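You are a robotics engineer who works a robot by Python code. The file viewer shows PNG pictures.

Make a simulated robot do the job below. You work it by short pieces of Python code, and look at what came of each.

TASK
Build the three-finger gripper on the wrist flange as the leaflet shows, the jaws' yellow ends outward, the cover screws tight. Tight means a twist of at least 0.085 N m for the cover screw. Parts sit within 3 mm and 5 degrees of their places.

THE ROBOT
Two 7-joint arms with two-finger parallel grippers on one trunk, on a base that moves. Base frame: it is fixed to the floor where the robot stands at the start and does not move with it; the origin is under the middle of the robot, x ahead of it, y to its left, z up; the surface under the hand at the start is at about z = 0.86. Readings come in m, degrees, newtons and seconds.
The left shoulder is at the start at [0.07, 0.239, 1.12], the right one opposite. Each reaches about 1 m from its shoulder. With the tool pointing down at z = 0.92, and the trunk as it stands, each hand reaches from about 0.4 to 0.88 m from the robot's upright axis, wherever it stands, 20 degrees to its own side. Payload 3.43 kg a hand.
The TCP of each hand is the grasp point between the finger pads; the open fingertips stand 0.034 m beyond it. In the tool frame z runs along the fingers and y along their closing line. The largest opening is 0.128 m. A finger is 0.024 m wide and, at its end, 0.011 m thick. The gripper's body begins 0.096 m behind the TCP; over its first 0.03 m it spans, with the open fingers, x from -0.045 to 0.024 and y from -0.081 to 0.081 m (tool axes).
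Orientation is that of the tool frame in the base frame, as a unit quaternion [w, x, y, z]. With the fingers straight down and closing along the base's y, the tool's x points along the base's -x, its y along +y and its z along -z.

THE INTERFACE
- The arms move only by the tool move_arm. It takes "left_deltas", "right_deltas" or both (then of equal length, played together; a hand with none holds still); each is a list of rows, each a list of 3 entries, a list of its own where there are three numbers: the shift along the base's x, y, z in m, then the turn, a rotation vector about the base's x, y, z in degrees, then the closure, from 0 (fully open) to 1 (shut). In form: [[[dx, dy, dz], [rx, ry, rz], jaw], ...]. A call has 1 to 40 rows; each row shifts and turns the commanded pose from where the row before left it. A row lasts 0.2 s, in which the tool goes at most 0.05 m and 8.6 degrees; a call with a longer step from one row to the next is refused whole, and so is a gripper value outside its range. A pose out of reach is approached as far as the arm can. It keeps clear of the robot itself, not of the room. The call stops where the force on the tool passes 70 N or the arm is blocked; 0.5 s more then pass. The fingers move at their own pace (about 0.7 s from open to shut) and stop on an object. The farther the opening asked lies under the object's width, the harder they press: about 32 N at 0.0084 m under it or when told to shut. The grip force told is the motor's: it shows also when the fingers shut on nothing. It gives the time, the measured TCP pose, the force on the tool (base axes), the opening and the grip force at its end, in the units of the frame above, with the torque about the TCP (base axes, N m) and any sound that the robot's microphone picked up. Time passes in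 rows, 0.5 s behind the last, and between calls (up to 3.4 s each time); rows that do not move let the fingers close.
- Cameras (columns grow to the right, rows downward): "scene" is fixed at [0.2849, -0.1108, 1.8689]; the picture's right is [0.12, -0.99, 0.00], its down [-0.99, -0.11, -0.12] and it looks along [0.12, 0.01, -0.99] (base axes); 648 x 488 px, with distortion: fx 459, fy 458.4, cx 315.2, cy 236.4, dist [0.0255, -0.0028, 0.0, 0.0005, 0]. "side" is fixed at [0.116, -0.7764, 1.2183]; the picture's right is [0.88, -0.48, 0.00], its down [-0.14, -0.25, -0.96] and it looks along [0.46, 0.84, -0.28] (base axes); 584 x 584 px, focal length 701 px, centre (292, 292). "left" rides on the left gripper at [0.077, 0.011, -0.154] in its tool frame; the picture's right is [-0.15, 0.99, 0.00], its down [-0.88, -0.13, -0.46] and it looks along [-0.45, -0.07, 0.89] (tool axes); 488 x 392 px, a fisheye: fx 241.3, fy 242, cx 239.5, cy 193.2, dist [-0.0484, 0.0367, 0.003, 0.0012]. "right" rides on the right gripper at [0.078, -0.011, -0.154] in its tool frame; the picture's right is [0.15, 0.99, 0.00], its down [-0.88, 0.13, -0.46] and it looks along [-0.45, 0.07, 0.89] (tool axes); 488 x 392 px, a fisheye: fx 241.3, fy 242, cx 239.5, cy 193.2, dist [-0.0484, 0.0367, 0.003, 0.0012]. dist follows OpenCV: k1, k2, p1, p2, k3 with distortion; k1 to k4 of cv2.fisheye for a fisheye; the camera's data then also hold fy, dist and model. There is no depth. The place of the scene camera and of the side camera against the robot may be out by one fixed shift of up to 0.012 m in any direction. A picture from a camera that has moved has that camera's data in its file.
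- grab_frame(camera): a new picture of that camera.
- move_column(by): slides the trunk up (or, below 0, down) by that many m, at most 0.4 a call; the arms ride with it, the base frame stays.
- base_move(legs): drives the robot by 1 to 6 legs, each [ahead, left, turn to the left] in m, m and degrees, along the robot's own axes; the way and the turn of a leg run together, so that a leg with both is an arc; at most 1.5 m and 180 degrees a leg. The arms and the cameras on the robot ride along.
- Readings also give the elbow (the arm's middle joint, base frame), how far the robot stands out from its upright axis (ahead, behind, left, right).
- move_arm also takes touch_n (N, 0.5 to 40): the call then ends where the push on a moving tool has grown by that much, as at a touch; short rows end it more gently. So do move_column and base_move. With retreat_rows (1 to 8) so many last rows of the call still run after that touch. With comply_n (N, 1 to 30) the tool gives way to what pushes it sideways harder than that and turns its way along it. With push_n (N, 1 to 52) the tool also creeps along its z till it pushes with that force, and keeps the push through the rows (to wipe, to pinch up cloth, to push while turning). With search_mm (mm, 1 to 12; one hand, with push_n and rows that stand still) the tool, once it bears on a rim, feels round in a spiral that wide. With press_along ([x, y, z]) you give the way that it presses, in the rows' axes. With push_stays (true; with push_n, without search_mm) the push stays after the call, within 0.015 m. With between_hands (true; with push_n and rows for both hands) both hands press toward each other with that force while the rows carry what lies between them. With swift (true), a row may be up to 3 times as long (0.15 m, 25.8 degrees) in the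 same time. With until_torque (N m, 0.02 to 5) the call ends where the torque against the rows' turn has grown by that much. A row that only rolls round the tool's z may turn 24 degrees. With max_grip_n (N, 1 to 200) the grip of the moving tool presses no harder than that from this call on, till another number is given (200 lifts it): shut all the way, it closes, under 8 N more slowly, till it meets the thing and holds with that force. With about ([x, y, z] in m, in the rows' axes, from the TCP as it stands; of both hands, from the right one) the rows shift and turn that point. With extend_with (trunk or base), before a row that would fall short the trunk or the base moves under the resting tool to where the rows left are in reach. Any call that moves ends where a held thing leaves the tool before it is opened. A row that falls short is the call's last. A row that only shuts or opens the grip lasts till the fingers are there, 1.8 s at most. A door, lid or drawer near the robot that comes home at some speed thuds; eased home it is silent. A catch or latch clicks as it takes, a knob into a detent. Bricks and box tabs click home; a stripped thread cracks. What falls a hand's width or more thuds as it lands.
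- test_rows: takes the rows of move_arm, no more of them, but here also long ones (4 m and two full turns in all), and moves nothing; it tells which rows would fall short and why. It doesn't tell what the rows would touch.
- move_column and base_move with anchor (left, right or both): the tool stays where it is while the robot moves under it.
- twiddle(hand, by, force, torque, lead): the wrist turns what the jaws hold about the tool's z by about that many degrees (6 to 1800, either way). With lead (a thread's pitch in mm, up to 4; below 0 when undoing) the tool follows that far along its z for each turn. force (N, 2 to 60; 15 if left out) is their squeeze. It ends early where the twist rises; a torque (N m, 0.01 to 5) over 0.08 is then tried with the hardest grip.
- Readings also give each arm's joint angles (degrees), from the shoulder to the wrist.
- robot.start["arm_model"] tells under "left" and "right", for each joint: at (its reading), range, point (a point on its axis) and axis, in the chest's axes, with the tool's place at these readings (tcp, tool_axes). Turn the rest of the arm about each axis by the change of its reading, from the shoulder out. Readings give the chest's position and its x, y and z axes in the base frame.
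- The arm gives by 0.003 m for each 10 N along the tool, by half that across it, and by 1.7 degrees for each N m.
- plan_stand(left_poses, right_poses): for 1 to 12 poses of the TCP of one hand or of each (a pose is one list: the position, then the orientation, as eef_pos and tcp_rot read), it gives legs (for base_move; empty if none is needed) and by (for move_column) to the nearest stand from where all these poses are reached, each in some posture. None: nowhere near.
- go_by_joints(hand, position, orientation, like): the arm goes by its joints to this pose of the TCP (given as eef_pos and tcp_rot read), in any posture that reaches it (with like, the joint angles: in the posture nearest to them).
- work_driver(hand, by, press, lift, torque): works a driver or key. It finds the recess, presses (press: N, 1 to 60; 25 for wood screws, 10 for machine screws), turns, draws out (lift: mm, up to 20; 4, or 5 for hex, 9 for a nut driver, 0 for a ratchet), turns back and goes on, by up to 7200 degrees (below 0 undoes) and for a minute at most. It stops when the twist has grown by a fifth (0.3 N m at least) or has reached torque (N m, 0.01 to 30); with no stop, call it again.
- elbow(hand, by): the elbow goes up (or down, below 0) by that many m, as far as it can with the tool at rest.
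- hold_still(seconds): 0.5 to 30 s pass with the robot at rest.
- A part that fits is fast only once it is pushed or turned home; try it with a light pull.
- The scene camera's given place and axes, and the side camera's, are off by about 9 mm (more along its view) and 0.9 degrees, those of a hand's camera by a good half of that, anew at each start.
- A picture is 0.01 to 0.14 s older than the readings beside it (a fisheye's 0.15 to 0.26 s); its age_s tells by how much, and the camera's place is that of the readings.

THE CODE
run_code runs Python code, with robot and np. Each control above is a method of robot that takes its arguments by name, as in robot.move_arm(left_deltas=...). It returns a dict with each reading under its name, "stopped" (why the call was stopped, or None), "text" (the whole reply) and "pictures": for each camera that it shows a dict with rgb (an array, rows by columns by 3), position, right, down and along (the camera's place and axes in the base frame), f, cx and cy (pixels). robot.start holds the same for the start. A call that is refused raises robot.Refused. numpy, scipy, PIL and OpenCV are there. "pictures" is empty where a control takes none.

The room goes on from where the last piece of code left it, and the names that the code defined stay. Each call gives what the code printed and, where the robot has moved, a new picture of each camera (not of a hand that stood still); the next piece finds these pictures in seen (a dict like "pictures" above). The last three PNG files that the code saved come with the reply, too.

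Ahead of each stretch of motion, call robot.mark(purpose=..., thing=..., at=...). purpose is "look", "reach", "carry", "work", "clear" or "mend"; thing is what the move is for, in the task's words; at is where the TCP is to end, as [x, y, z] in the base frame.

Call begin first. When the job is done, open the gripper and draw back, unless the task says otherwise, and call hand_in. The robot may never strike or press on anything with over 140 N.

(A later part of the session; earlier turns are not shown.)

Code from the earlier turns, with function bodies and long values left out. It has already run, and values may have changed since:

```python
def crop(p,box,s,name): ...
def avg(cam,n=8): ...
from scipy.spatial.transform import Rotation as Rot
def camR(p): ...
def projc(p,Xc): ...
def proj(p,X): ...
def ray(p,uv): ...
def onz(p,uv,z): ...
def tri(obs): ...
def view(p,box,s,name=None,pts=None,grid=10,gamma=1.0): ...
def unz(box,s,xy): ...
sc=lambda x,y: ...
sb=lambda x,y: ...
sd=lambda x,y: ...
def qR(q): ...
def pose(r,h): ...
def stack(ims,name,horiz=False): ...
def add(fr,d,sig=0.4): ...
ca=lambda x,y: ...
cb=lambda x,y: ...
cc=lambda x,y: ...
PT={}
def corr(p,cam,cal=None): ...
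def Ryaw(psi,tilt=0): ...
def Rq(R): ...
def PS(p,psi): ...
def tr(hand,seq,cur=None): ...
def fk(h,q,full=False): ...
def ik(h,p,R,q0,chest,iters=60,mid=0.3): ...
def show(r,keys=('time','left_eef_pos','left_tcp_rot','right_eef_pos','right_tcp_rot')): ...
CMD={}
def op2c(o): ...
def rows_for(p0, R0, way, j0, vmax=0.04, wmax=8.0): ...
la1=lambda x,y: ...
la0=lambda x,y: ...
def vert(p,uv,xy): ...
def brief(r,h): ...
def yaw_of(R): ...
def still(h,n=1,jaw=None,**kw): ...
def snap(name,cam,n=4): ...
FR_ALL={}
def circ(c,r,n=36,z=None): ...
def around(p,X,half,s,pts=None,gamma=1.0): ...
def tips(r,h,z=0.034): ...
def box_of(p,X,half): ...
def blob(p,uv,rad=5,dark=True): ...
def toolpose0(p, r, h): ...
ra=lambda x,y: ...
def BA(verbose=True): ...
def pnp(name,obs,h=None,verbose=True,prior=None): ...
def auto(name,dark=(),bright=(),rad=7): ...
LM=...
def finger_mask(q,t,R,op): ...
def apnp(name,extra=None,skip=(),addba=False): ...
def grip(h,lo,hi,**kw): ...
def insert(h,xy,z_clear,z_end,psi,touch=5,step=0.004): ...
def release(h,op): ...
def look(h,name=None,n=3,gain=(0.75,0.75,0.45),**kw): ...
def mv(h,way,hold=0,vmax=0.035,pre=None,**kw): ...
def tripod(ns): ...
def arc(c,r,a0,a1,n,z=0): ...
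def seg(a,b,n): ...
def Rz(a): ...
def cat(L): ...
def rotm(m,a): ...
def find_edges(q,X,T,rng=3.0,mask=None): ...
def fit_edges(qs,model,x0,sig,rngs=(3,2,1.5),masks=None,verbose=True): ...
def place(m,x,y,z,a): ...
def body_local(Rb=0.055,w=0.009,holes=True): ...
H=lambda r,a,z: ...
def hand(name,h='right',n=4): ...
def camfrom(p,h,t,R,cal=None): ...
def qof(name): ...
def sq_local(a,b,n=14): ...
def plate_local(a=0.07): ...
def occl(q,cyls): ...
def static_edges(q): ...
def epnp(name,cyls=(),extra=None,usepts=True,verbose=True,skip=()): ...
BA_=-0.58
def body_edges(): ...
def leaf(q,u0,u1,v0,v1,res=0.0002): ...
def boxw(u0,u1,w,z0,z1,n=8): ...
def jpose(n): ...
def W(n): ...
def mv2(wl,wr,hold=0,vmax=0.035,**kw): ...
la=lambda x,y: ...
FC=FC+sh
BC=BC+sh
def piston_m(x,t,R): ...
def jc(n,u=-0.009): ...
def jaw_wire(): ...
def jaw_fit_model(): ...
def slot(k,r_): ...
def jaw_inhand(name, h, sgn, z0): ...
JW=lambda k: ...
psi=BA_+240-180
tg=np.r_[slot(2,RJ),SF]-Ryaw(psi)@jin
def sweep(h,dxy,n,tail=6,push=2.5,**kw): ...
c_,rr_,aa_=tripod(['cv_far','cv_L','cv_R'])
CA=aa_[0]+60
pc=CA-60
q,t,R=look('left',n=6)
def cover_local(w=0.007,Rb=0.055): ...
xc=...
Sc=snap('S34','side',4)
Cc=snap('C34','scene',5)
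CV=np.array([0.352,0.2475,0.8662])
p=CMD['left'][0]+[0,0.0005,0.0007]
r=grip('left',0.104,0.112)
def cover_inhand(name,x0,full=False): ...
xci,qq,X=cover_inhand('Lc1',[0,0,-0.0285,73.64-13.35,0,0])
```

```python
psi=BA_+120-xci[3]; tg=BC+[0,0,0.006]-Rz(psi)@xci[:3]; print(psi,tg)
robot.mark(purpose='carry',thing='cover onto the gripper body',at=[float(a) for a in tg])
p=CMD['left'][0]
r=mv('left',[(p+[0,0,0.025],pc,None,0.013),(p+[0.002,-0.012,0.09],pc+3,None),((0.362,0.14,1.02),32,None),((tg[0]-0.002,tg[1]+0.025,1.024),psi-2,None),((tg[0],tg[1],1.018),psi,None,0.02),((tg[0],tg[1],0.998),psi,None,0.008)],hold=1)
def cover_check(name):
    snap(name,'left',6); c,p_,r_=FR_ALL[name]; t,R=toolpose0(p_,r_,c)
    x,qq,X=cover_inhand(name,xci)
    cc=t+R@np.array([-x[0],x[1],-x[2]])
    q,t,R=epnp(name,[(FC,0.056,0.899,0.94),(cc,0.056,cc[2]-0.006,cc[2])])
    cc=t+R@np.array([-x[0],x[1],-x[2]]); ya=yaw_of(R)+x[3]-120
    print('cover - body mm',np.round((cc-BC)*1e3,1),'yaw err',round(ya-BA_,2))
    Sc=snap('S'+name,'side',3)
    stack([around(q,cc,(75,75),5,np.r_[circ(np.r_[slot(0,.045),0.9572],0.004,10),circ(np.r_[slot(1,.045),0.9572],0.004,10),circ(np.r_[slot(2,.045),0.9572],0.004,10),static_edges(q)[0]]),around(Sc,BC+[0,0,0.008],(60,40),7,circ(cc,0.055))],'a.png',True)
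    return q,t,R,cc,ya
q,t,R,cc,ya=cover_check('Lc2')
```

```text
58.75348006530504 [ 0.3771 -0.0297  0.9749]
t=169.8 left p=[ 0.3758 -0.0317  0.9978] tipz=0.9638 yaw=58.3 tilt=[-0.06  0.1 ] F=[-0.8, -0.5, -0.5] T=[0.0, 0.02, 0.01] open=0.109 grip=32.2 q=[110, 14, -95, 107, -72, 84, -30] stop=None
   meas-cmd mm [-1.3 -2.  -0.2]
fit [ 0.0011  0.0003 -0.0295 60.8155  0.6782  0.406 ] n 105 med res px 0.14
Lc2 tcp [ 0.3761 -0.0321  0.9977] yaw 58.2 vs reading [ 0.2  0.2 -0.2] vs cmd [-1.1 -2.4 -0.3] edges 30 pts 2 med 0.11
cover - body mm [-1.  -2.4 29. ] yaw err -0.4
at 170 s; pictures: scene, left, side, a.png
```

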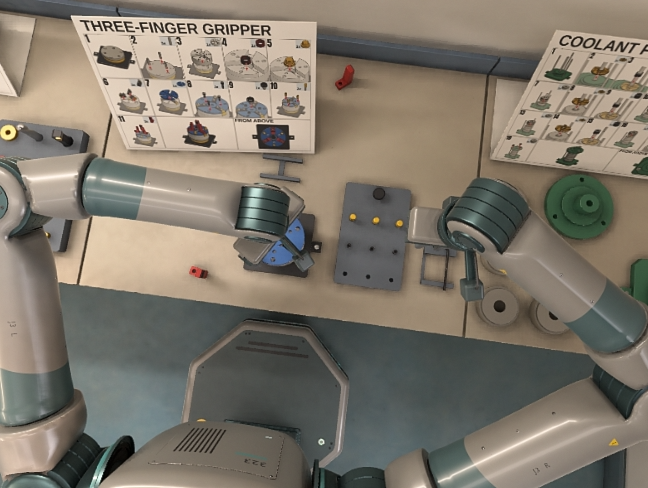

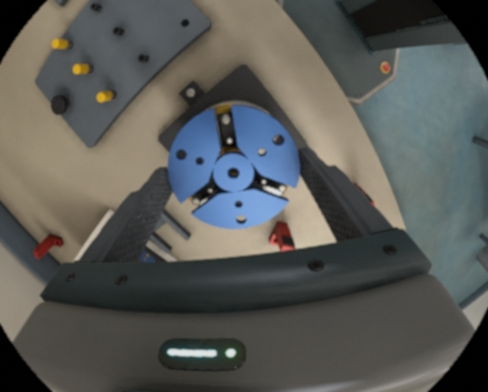

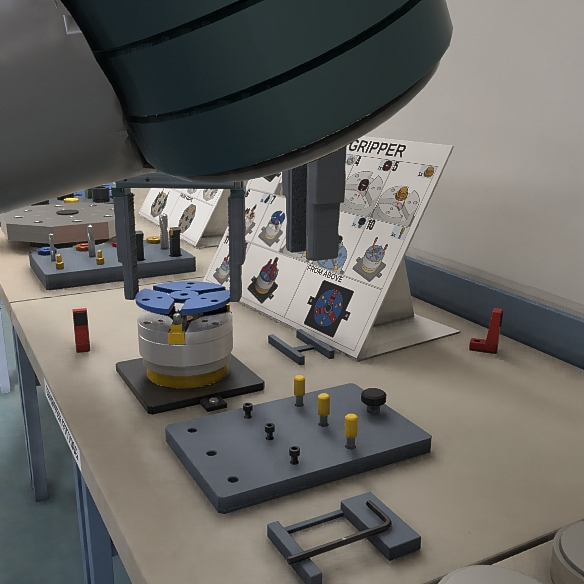

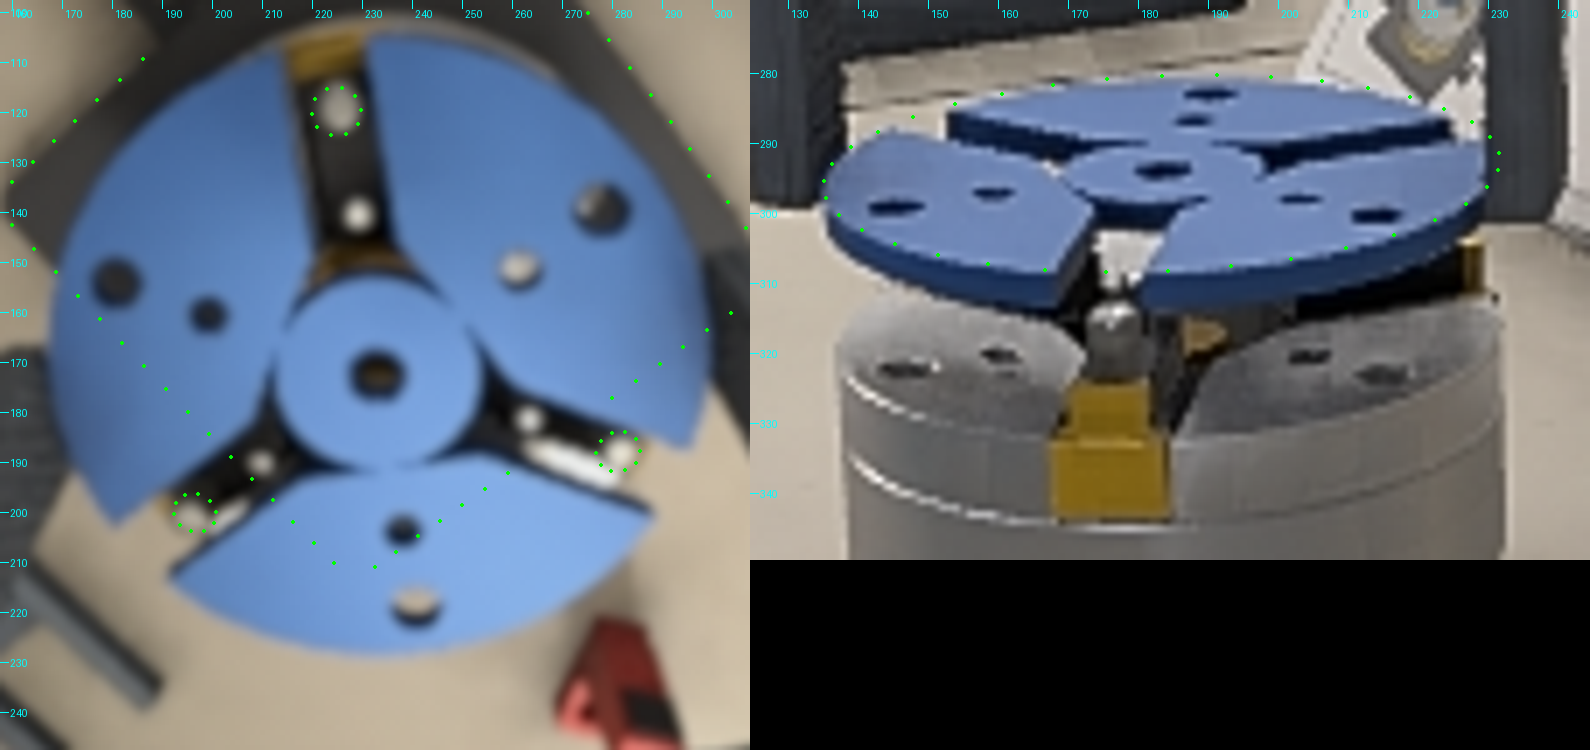

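```python
psi+=0.4
p=CMD['left'][0]+[0.0009,0.002,0]
r=mv('left',[((p[0],p[1],0.9965),psi,None),((p[0],p[1],0.9855),psi,None,0.003)],touch_n=2.5)
q,t,R,cc,ya=cover_check('Lc3')
```

```text
t=171.2 left p=[ 0.3777 -0.029   0.986 ] tipz=0.9520 yaw=58.8 tilt=[-0.06  0.1 ] F=[0.3, -0.2, -1.1] T=[0.0, 0.01, 0.0] open=0.109 grip=32.0 q=[108, 14, -96, 107, -73, 84, -30] stop=None
   meas-cmd mm [-0.3 -1.3  0.5]
fit [ 0.0011  0.0004 -0.0295 60.7605  0.538   0.3652] n 108 med res px 0.14
Lc3 tcp [ 0.3778 -0.0291  0.9865] yaw 58.69 vs reading [ 0.7 -0.1  1. ] vs cmd [-0.3 -1.4  1. ] edges 30 pts 2 med 0.13
cover - body mm [ 0.6  0.8 17.8] yaw err 0.03
at 171 s; pictures: scene, left, side, a.png
```

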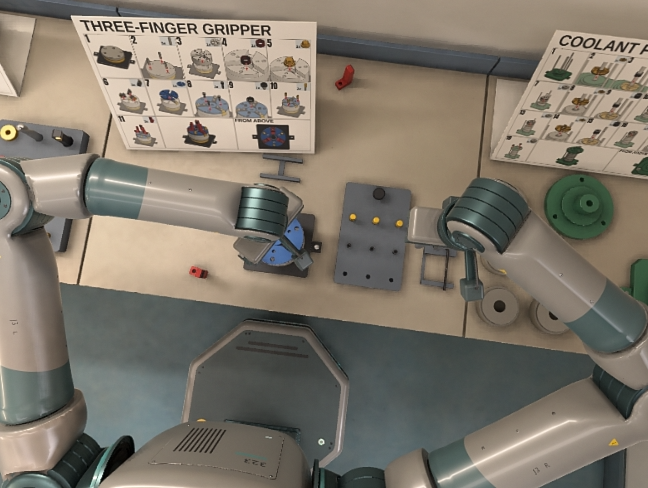

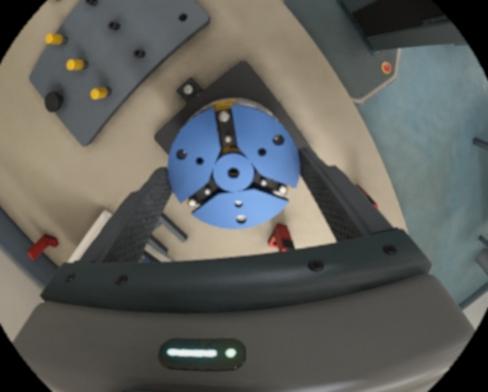

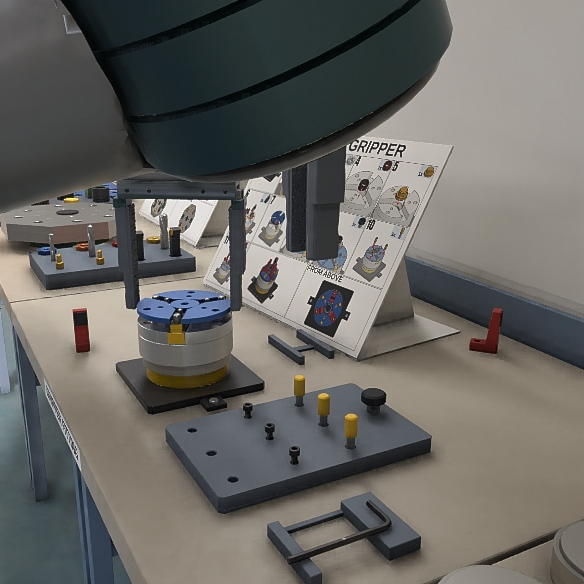

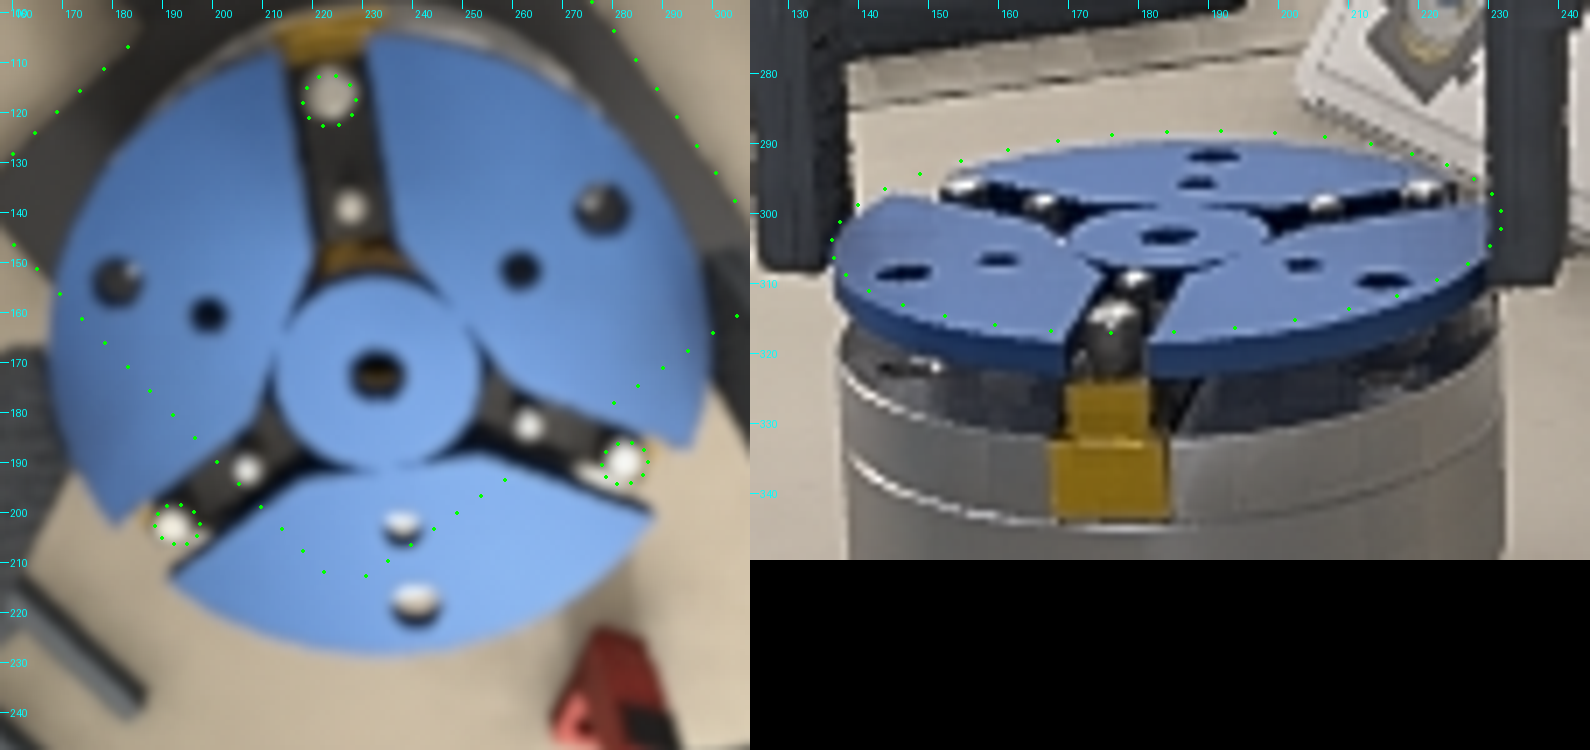

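```python
def pins_vs_cover(name,dz):
    x,qq,X=cover_inhand(name,xci); b=box_of(q,cc,75); out=[]
    for k,uvs in((1,[(329,93),(351,208)]),(0,[(625,461),(530,427)]),(2,[(173,528),(246,470)])):
        for xy in uvs:
            uv=blob(qq,unz(b,5,xy),6 if xy==uvs[0] else 5,False); P_=onz(qq,uv,x[2]+dz); v=Rz(-x[3])@(P_-x[:3]); a=np.round(np.degrees(np.arctan2(v[1],v[0]))/120)*120; w=Rz(-a)@v
            print(a,np.round(w[:2]*1e3,1)); out.append((a,w[0],w[1]))
    A=np.array([[-np.sin(np.radians(a)),np.cos(np.radians(a)),r_] for a,r_,l in out]); s=np.linalg.lstsq(A,np.array([l for a,r_,l in out]),rcond=None)[0]
    print('move cover by (base mm)',np.round((Rz(yaw_of(R)+x[3])@[s[0],s[1],0])[:2]*1e3,2),'deg',round(np.degrees(s[2]),2))
pins_vs_cover('Lc3',0.0008)
```

```text
fit [ 0.0011  0.0004 -0.0295 60.7605  0.538   0.3652] n 108 med res px 0.14
120.0 [47.  -0.9]
120.0 [28.9 -0.6]
0.0 [44.   0.3]
0.0 [26.3  1.7]
-120.0 [45.5 -1. ]
-120.0 [27.4 -1.1]
move cover by (base mm) [-0.99 -0.75] deg -0.49
at 171 s; pictures: none, as the robot has not moved
```

```python
psi-=0.15
p=CMD['left'][0]+[-0.0006,-0.0007,0]
r=mv('left',[(p,psi,None),(p,psi,None),((p[0],p[1],0.971),psi,None,0.0025)],touch_n=3.5)
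q,t,R,cc,ya=cover_check('Lc4')
```

```text
t=172.8 left p=[ 0.3779 -0.0304  0.9843] tipz=0.9503 yaw=58.8 tilt=[-0.16  0.04] F=[0.0, 1.1, -0.1] T=[0.02, -0.01, 0.02] open=0.109 grip=32.0 q=[108, 14, -96, 107, -73, 84, -30] stop=stopped in row 5 (left hand): the force on the tool changed by as much as was asked; the commanded pose now lies on the row's line, as far along as the tool got
   stopped in row 5 (left hand): the force on the tool changed by as much as was asked; the commanded pose now lies on the row's line, as far along as the tool got
   meas-cmd mm [ 0.5 -2.  13.3]
fit [ 0.0011  0.0004 -0.0294 60.7507  0.4774  0.3005] n 108 med res px 0.13
Lc4 tcp [ 0.3776 -0.0291  0.9842] yaw 58.78 vs reading [-0.3  0.4 -0. ] vs cmd [ 0.2 -0.7 -0.1] edges 30 pts 2 med 0.12
cover - body mm [ 0.5  0.7 15.7] yaw err 0.11
at 173 s; pictures: scene, side, a.png
```

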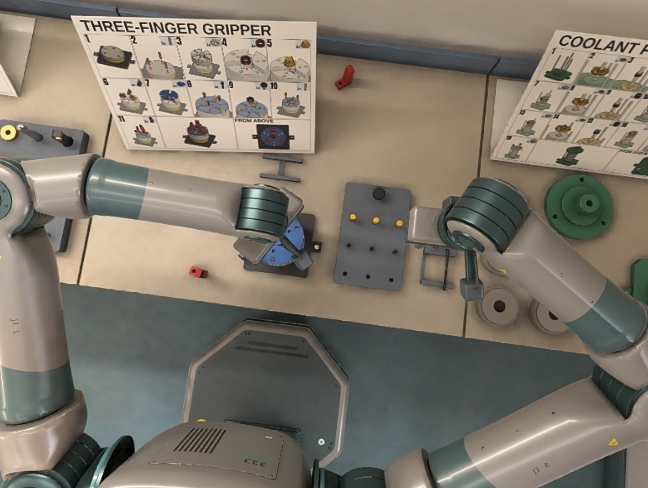

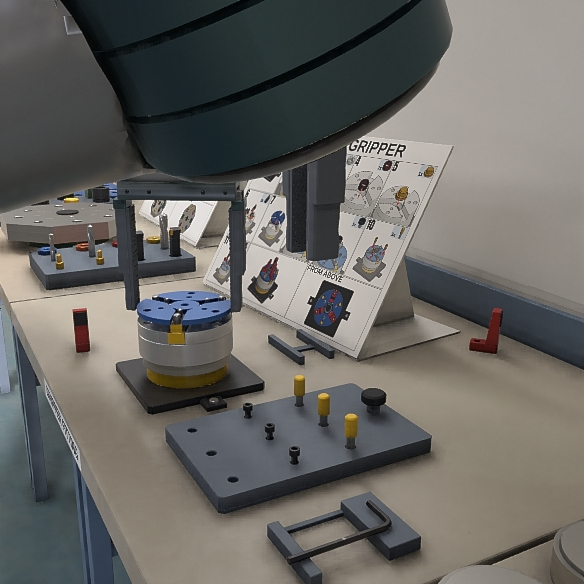

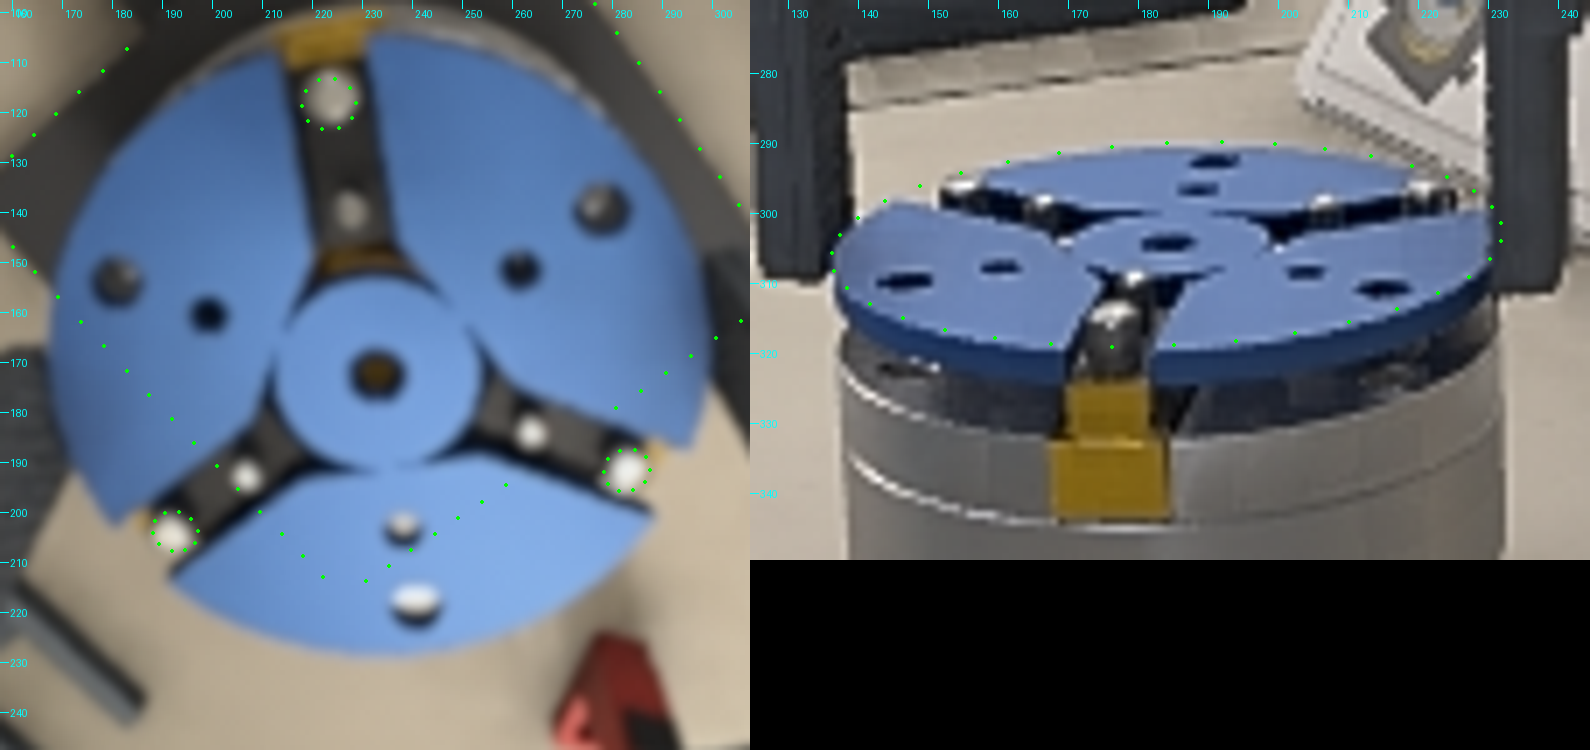

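```python
def pins_vs_cover(name,dz):
    x,qq,X=cover_inhand(name,xci); out=[]
    for a in(0,120,240):
        for r0,rp in((0.045,0.0036),(0.027,0.0027)):
            y=fit_edges(qq,lambda y:place(arc(y,rp,0,330,12,0),x[0],x[1],x[2]+dz,x[3]+a),[r0,0],[.002,.002],rngs=(2.5,1.5),verbose=False)
            print(a,np.round(y*1e3,1)); out.append((a,y[0],y[1]))
    A=np.array([[-np.sin(np.radians(a)),np.cos(np.radians(a)),r_] for a,r_,l in out]); s=np.linalg.lstsq(A,np.array([l for a,r_,l in out]),rcond=None)[0]
    print('move cover by (base mm)',np.round((Rz(yaw_of(R)+x[3])@[s[0],s[1],0])[:2]*1e3,2),'deg',round(np.degrees(s[2]),2))
pins_vs_cover('Lc4',0.0028)
```

```text
fit [ 0.0011  0.0004 -0.0294 60.7507  0.4774  0.3005] n 108 med res px 0.13
0 [44.8  0.4]
0 [26.   0.9]
120 [47.  -0.7]
120 [29.1 -0.3]
240 [44.4 -0.4]
240 [26.8 -0.4]
move cover by (base mm) [-0.68 -0.31] deg -0.19
at 173 s; pictures: none, as the robot has not moved
```

```python
r=sweep('left',np.array([-0.0008,-0.0008]),5,tail=7,push=2.0)
q,t,R,cc,ya=cover_check('Lc5')
```

```text
t=175.3 left p=[ 0.3766 -0.0289  0.9841] tipz=0.9501 yaw=58.8 tilt=[-0.01  0.26] F=[0.5, -0.3, 0.2] T=[0.04, 0.0, 0.01] open=0.109 grip=32.1 q=[108, 14, -96, 107, -73, 84, -29] stop=None
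fit [ 0.0013  0.0003 -0.0296 60.7603  0.4697  0.2949] n 102 med res px 0.13
Lc5 tcp [ 0.3773 -0.0295  0.9839] yaw 58.7 vs reading [ 0.9 -0.6  0.4] vs cmd [ 0.7 -0.3 -0.1] edges 30 pts 2 med 0.1
cover - body mm [ 0.2  0.4 15.1] yaw err 0.04
at 175 s; pictures: scene, side, a.png
```

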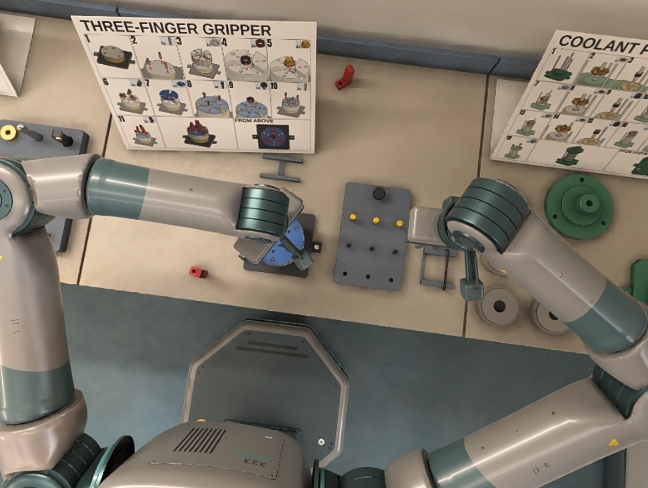

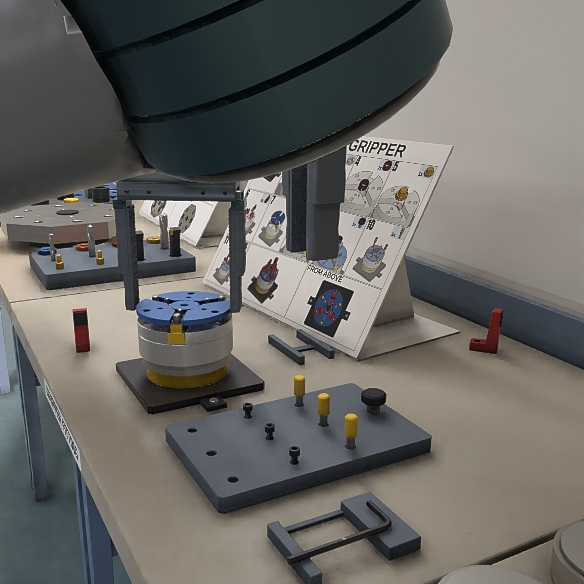

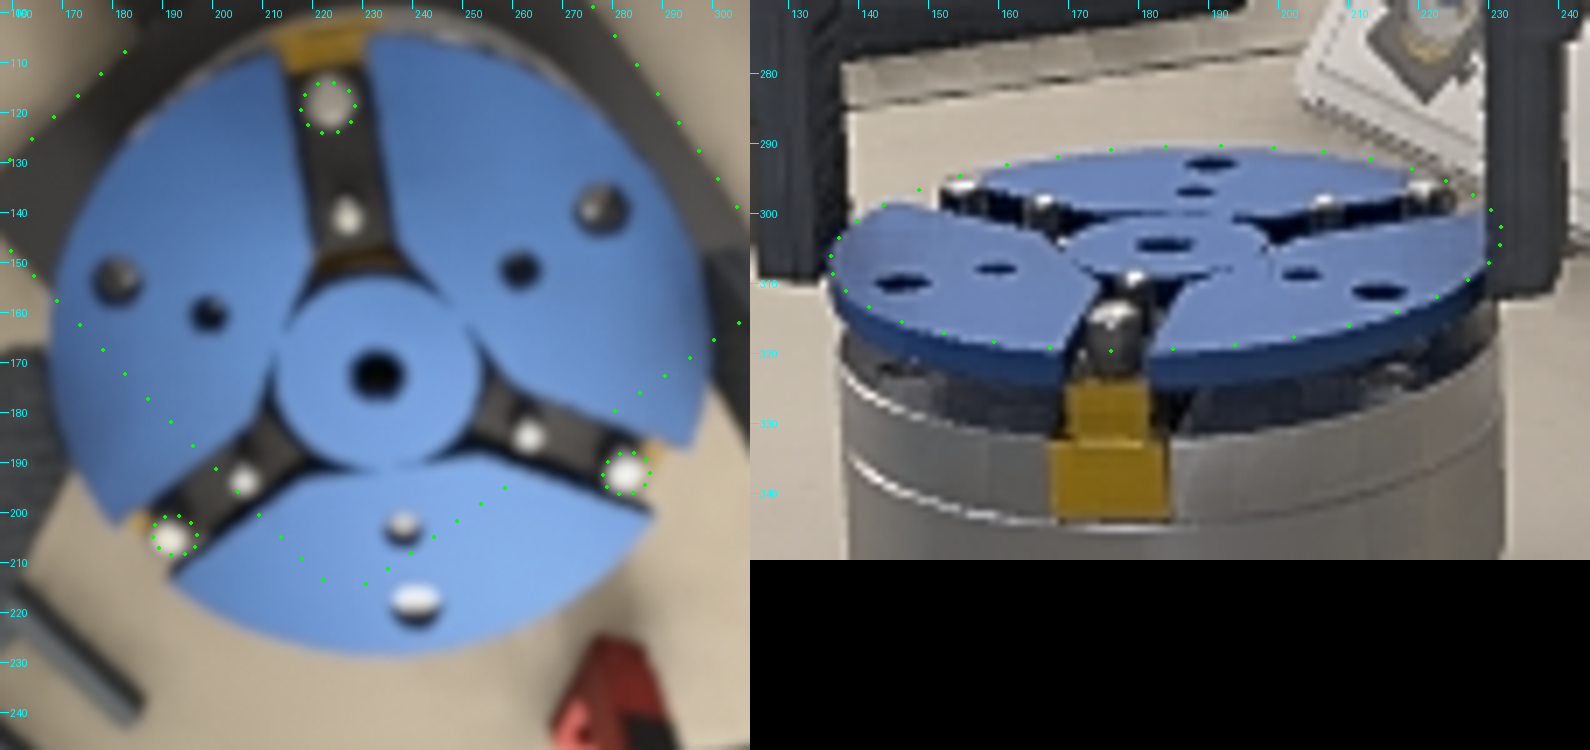

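```python
pins_vs_cover('Lc5',0.003)
Sc=avg('side',6); Sc=corr(Sc,'side')
stack([around(Sc,np.r_[slot(2,.05),0.948],(22,18),18,gamma=0.6),around(Sc,np.r_[slot(0,.04),0.952],(18,18),18,gamma=0.6)],'a.png',True)
qq=qof('Lc5')[0]
stack([around(qq,np.r_[slot(k,.038),0.95],(24,24),10,gamma=0.7) for k in(0,1,2)],'b.png',True)
```

```text
fit [ 0.0013  0.0003 -0.0296 60.7603  0.4697  0.2949] n 102 med res px 0.13
0 [44.9  0.7]
0 [27.1  0.9]
120 [46.4 -0.5]
120 [28.3 -1.1]
240 [45.  0.]
240 [27.8  0.1]
move cover by (base mm) [-0.92  0.03] deg 0.04
at 175 s; pictures: a.png, b.png
```

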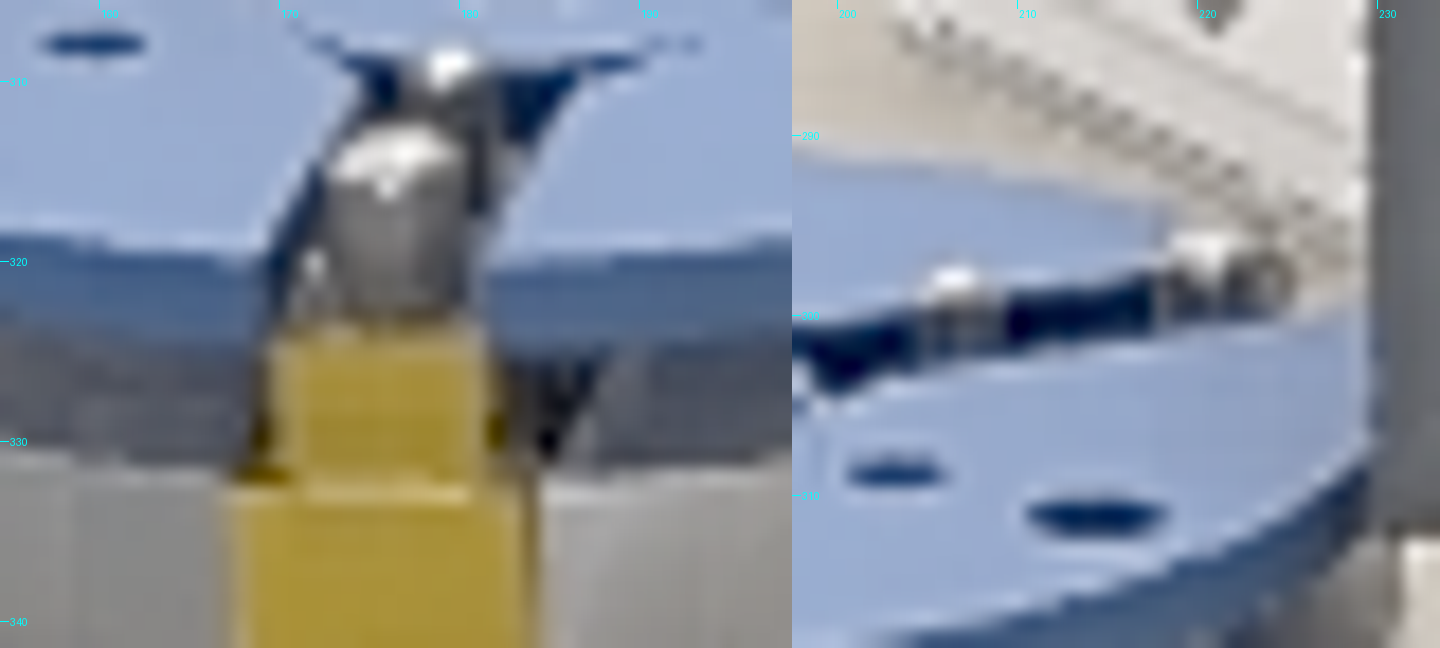

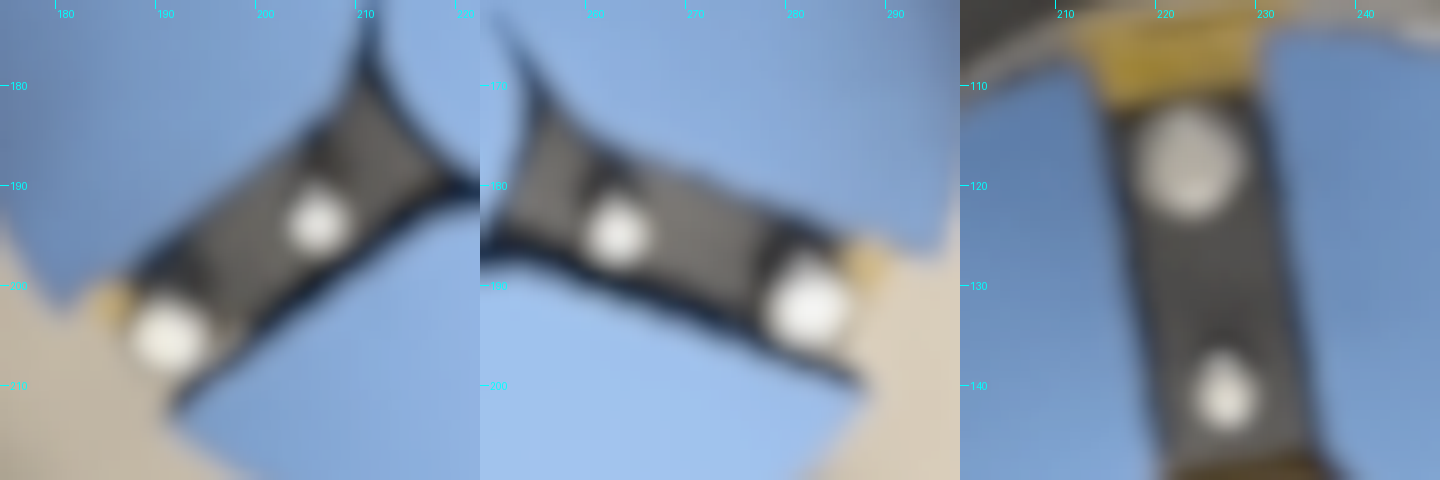

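```python
r=sweep('left',np.array([-0.0009,-0.0004]),5,tail=7,push=2.5)
q,t,R,cc,ya=cover_check('Lc6')
```

```text
t=178.3 left p=[ 0.377  -0.0308  0.9771] tipz=0.9431 yaw=58.8 tilt=[-0.06  0.1 ] F=[-0.1, 0.4, -1.8] T=[0.02, -0.01, 0.0] open=0.109 grip=32.5 q=[108, 14, -96, 108, -74, 83, -29] stop=None
fit [ 0.0011  0.0003 -0.0296 60.72    0.4021  0.0363] n 94 med res px 0.12
Lc6 tcp [ 0.3761 -0.0301  0.9768] yaw 58.76 vs reading [-0.6 -0.1 -0. ] vs cmd [ 0.3 -0.5 -0.3] edges 30 pts 2 med 0.07
cover - body mm [-1.  -0.3  8. ] yaw err 0.06
at 178 s; pictures: scene, left, side, a.png
```

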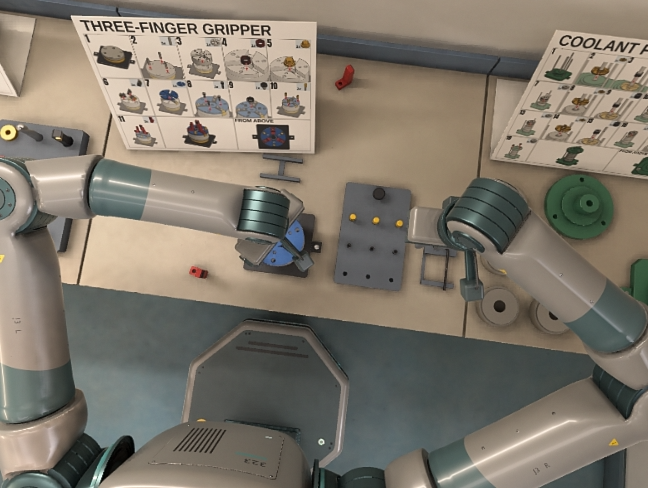

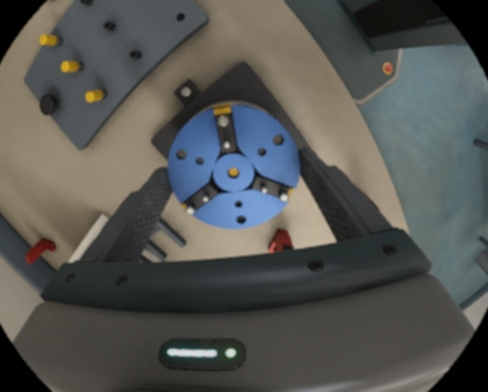

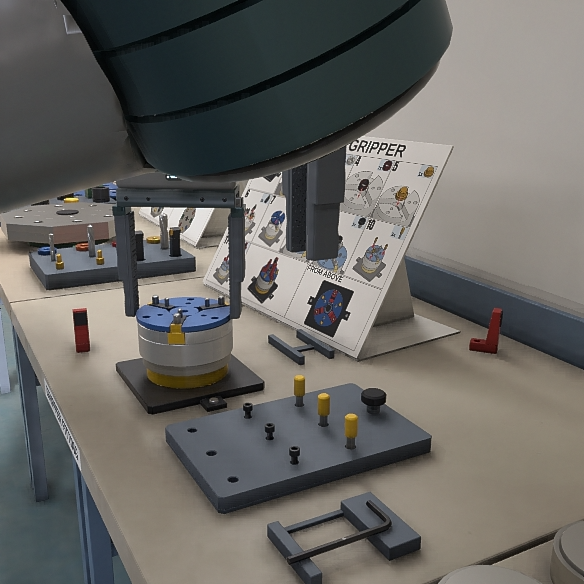

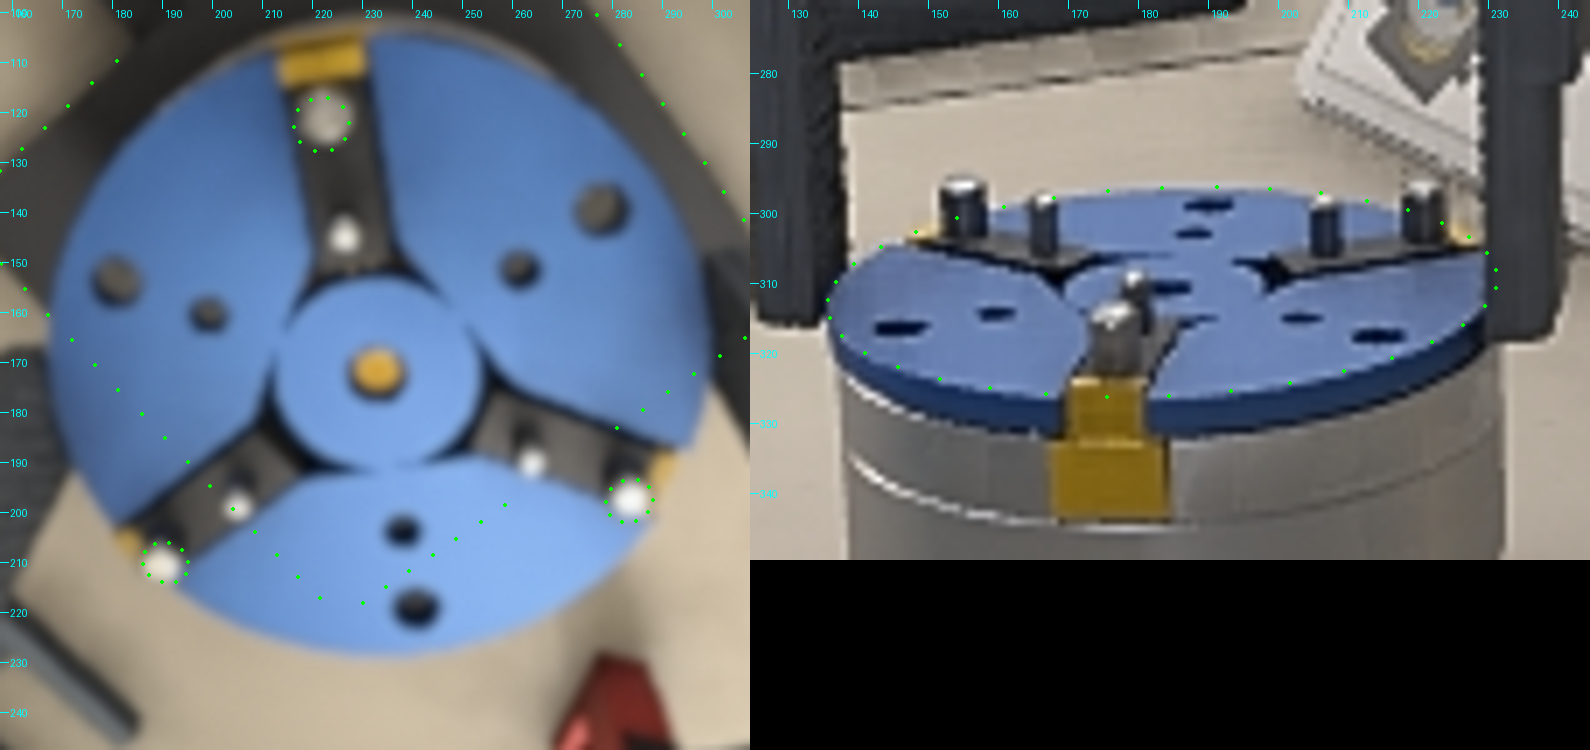

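```python
p=CMD['left'][0]+[0.001,0.0003,0]
r=mv('left',[(p,psi,None),(p,psi,None),((p[0],p[1],0.971),psi,None,0.0015)],touch_n=6)
q,t,R,cc,ya=cover_check('Lc7')
Sc=corr(FR_ALL['SLc7'][1],'side')
stack([around(Sc,BC+[-0.052,0.018,0],(15,18),18),around(Sc,BC+[0.04,-0.035,0],(20,18),18)],'b.png',True)
```

```text
t=180.3 left p=[ 0.3767 -0.0302  0.9771] tipz=0.9431 yaw=58.8 tilt=[-0.16  0.04] F=[0.0, 0.5, 0.1] T=[-0.04, -0.06, -0.02] open=0.109 grip=32.2 q=[108, 14, -96, 108, -74, 83, -29] stop=stopped in row 7 (left hand): the force on the tool changed by as much as was asked; the commanded pose now lies on the row's line, as far along as the tool got
   stopped in row 7 (left hand): the force on the tool changed by as much as was asked; the commanded pose now lies on the row's line, as far along as the tool got
   meas-cmd mm [-0.  -0.9  6.1]
fit [ 0.0011  0.0003 -0.0296 60.7656  0.3779  0.174 ] n 95 med res px 0.11
Lc7 tcp [ 0.3767 -0.0298  0.9762] yaw 58.74 vs reading [ 0.4  0.  -0.7] vs cmd [ 0.  -0.5 -0.9] edges 31 pts 2 med 0.14
cover - body mm [-0.4 -0.1  7.4] yaw err 0.09
at 180 s; pictures: scene, side, a.png, b.png
```

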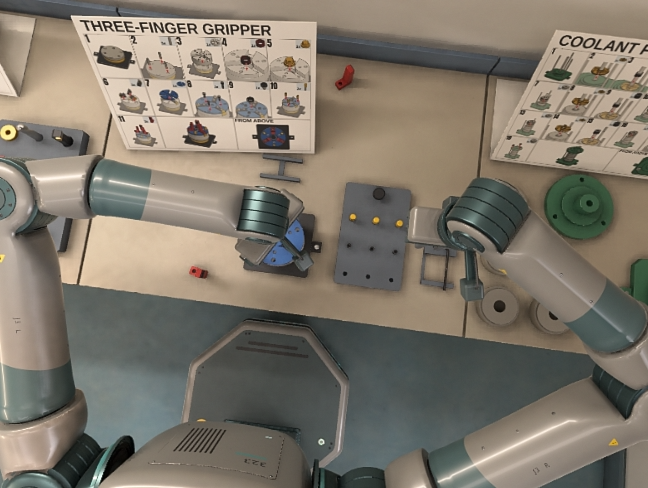

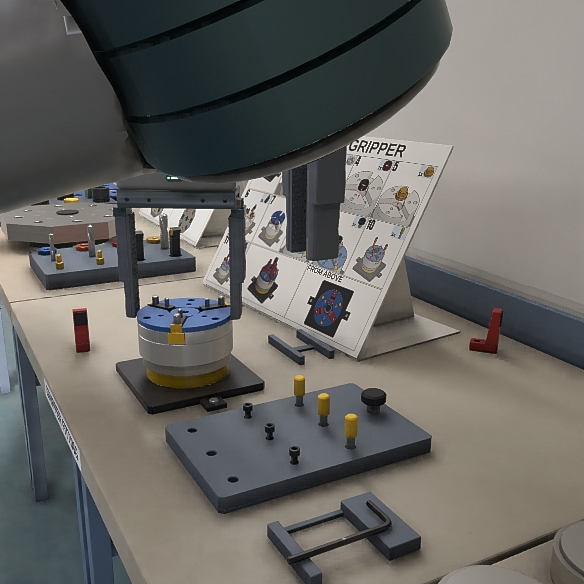

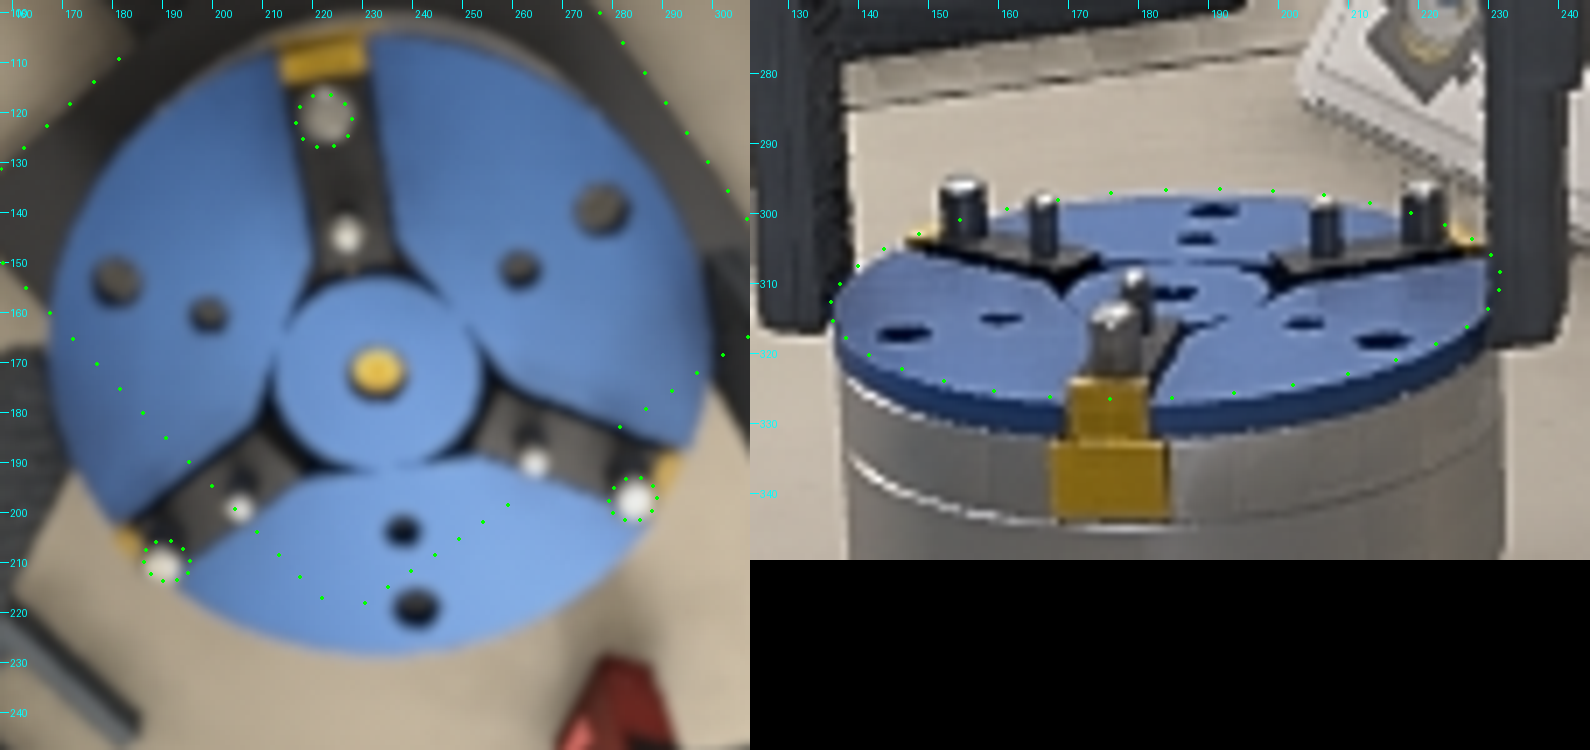

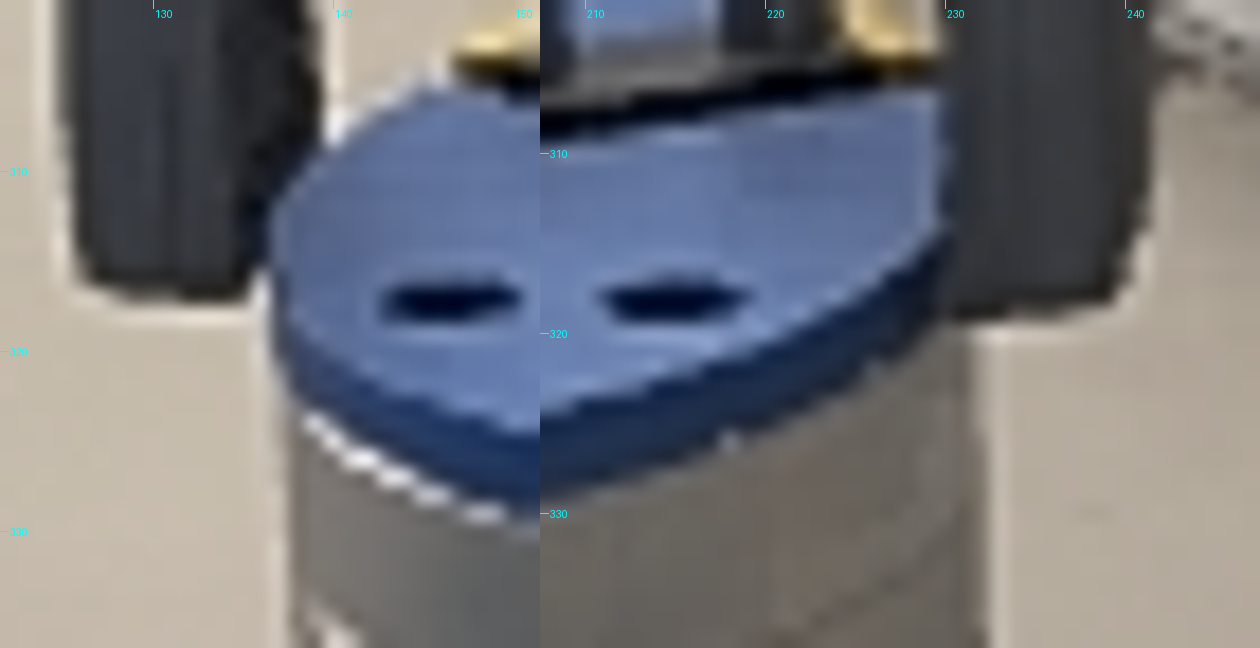

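```python
robot.mark(purpose='clear',thing='cover',at=[0.37,0.28,1.03])
release('left',0.128)
p=CMD['left'][0]; s3=PT['scr3']
robot.mark(purpose='reach',thing='first cover screw (right hand; the left hand clears)',at=[float(s3[0]),float(s3[1]),0.92])
r=mv2([(p+[0,0,0.035],psi,None,0.018),((0.375,0.03,1.035),psi,op2c(0.11)),((0.36,0.28,1.04),psi,op2c(0.034))],
      [((s3[0],s3[1],0.97),0,op2c(0.02),0.02),((s3[0],s3[1],0.936),0,None,0.012)],hold=1)
q,t,R=look('right',n=5); Cc=snap('C40','scene',6)
print({n:PT[n] for n in('scr1','scr2','scr3')})
stack([around(q,s3,(25,25),12,np.r_[circ(s3,0.00425,12),circ(s3-[0,0,0.005],0.00425,12)],gamma=0.55),around(Cc,BC,(30,30),10,[np.r_[slot(k+0.5,r_),0.9457] for k in range(3) for r_ in(0.029,0.045)])],'a.png',True)
S_=qof('S29')[0]
stack([around(S_,PT[n]-[0,0,0.008],(14,16),16,np.r_[circ(PT[n],0.00425,12),circ(PT[n]-[0,0,0.005],0.00425,12),circ(np.r_[PT[n][:2],0.8756],0.0025,8)],gamma=0.55) for n in('scr1','scr2','scr3')],'b.png',True)
```

```text
t=180.8 left p=[ 0.3766 -0.0303  0.9771] tipz=0.9431 yaw=58.8 tilt=[-0.06  0.1 ] F=[-0.6, -0.2, -0.6] T=[-0.03, 0.03, -0.02] open=0.1279 grip=0.1 q=[108, 14, -96, 108, -74, 83, -29] stop=None
t=184.5 left p=[0.3583 0.2753 1.0382] tipz=1.0042 yaw=58.4 tilt=[-0.2  -0.11] F=[0.1, 0.0, 0.8] T=[-0.01, -0.01, -0.04] open=0.0342 grip=0.1 q=[114, 55, -93, 122, -70, 96, -54] stop=None
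   meas-cmd mm [-1.7 -4.7 -1.8]
t=184.5 right p=[ 0.3845 -0.282   0.9345] tipz=0.9005 yaw=-0.1 tilt=[0.   0.23] F=[-0.2, 0.5, 0.2] T=[0.03, -0.02, 0.0] open=0.0211 grip=0.2 q=[99, 56, -93, 121, -83, 91, -114] stop=None
   meas-cmd mm [ 0.6 -2.8 -1.5]
Rt184.5 true tcp [ 0.3847 -0.2818  0.9344] yaw -0.02 vs cmd mm [ 0.8 -2.6 -1.6] res {'tabR': [0.3, -0.1], 'th1': [-0.1, 0.0], 'th2': [-0.2, 0.3], 'th3': [0.1, -0.2]}
{'scr1': array([ 0.3853, -0.1793,  0.8899]), 'scr2': array([ 0.3847, -0.2292,  0.8899]), 'scr3': array([ 0.3839, -0.2792,  0.8899])}
at 185 s; pictures: scene, right, left, side, a.png, b.png
```

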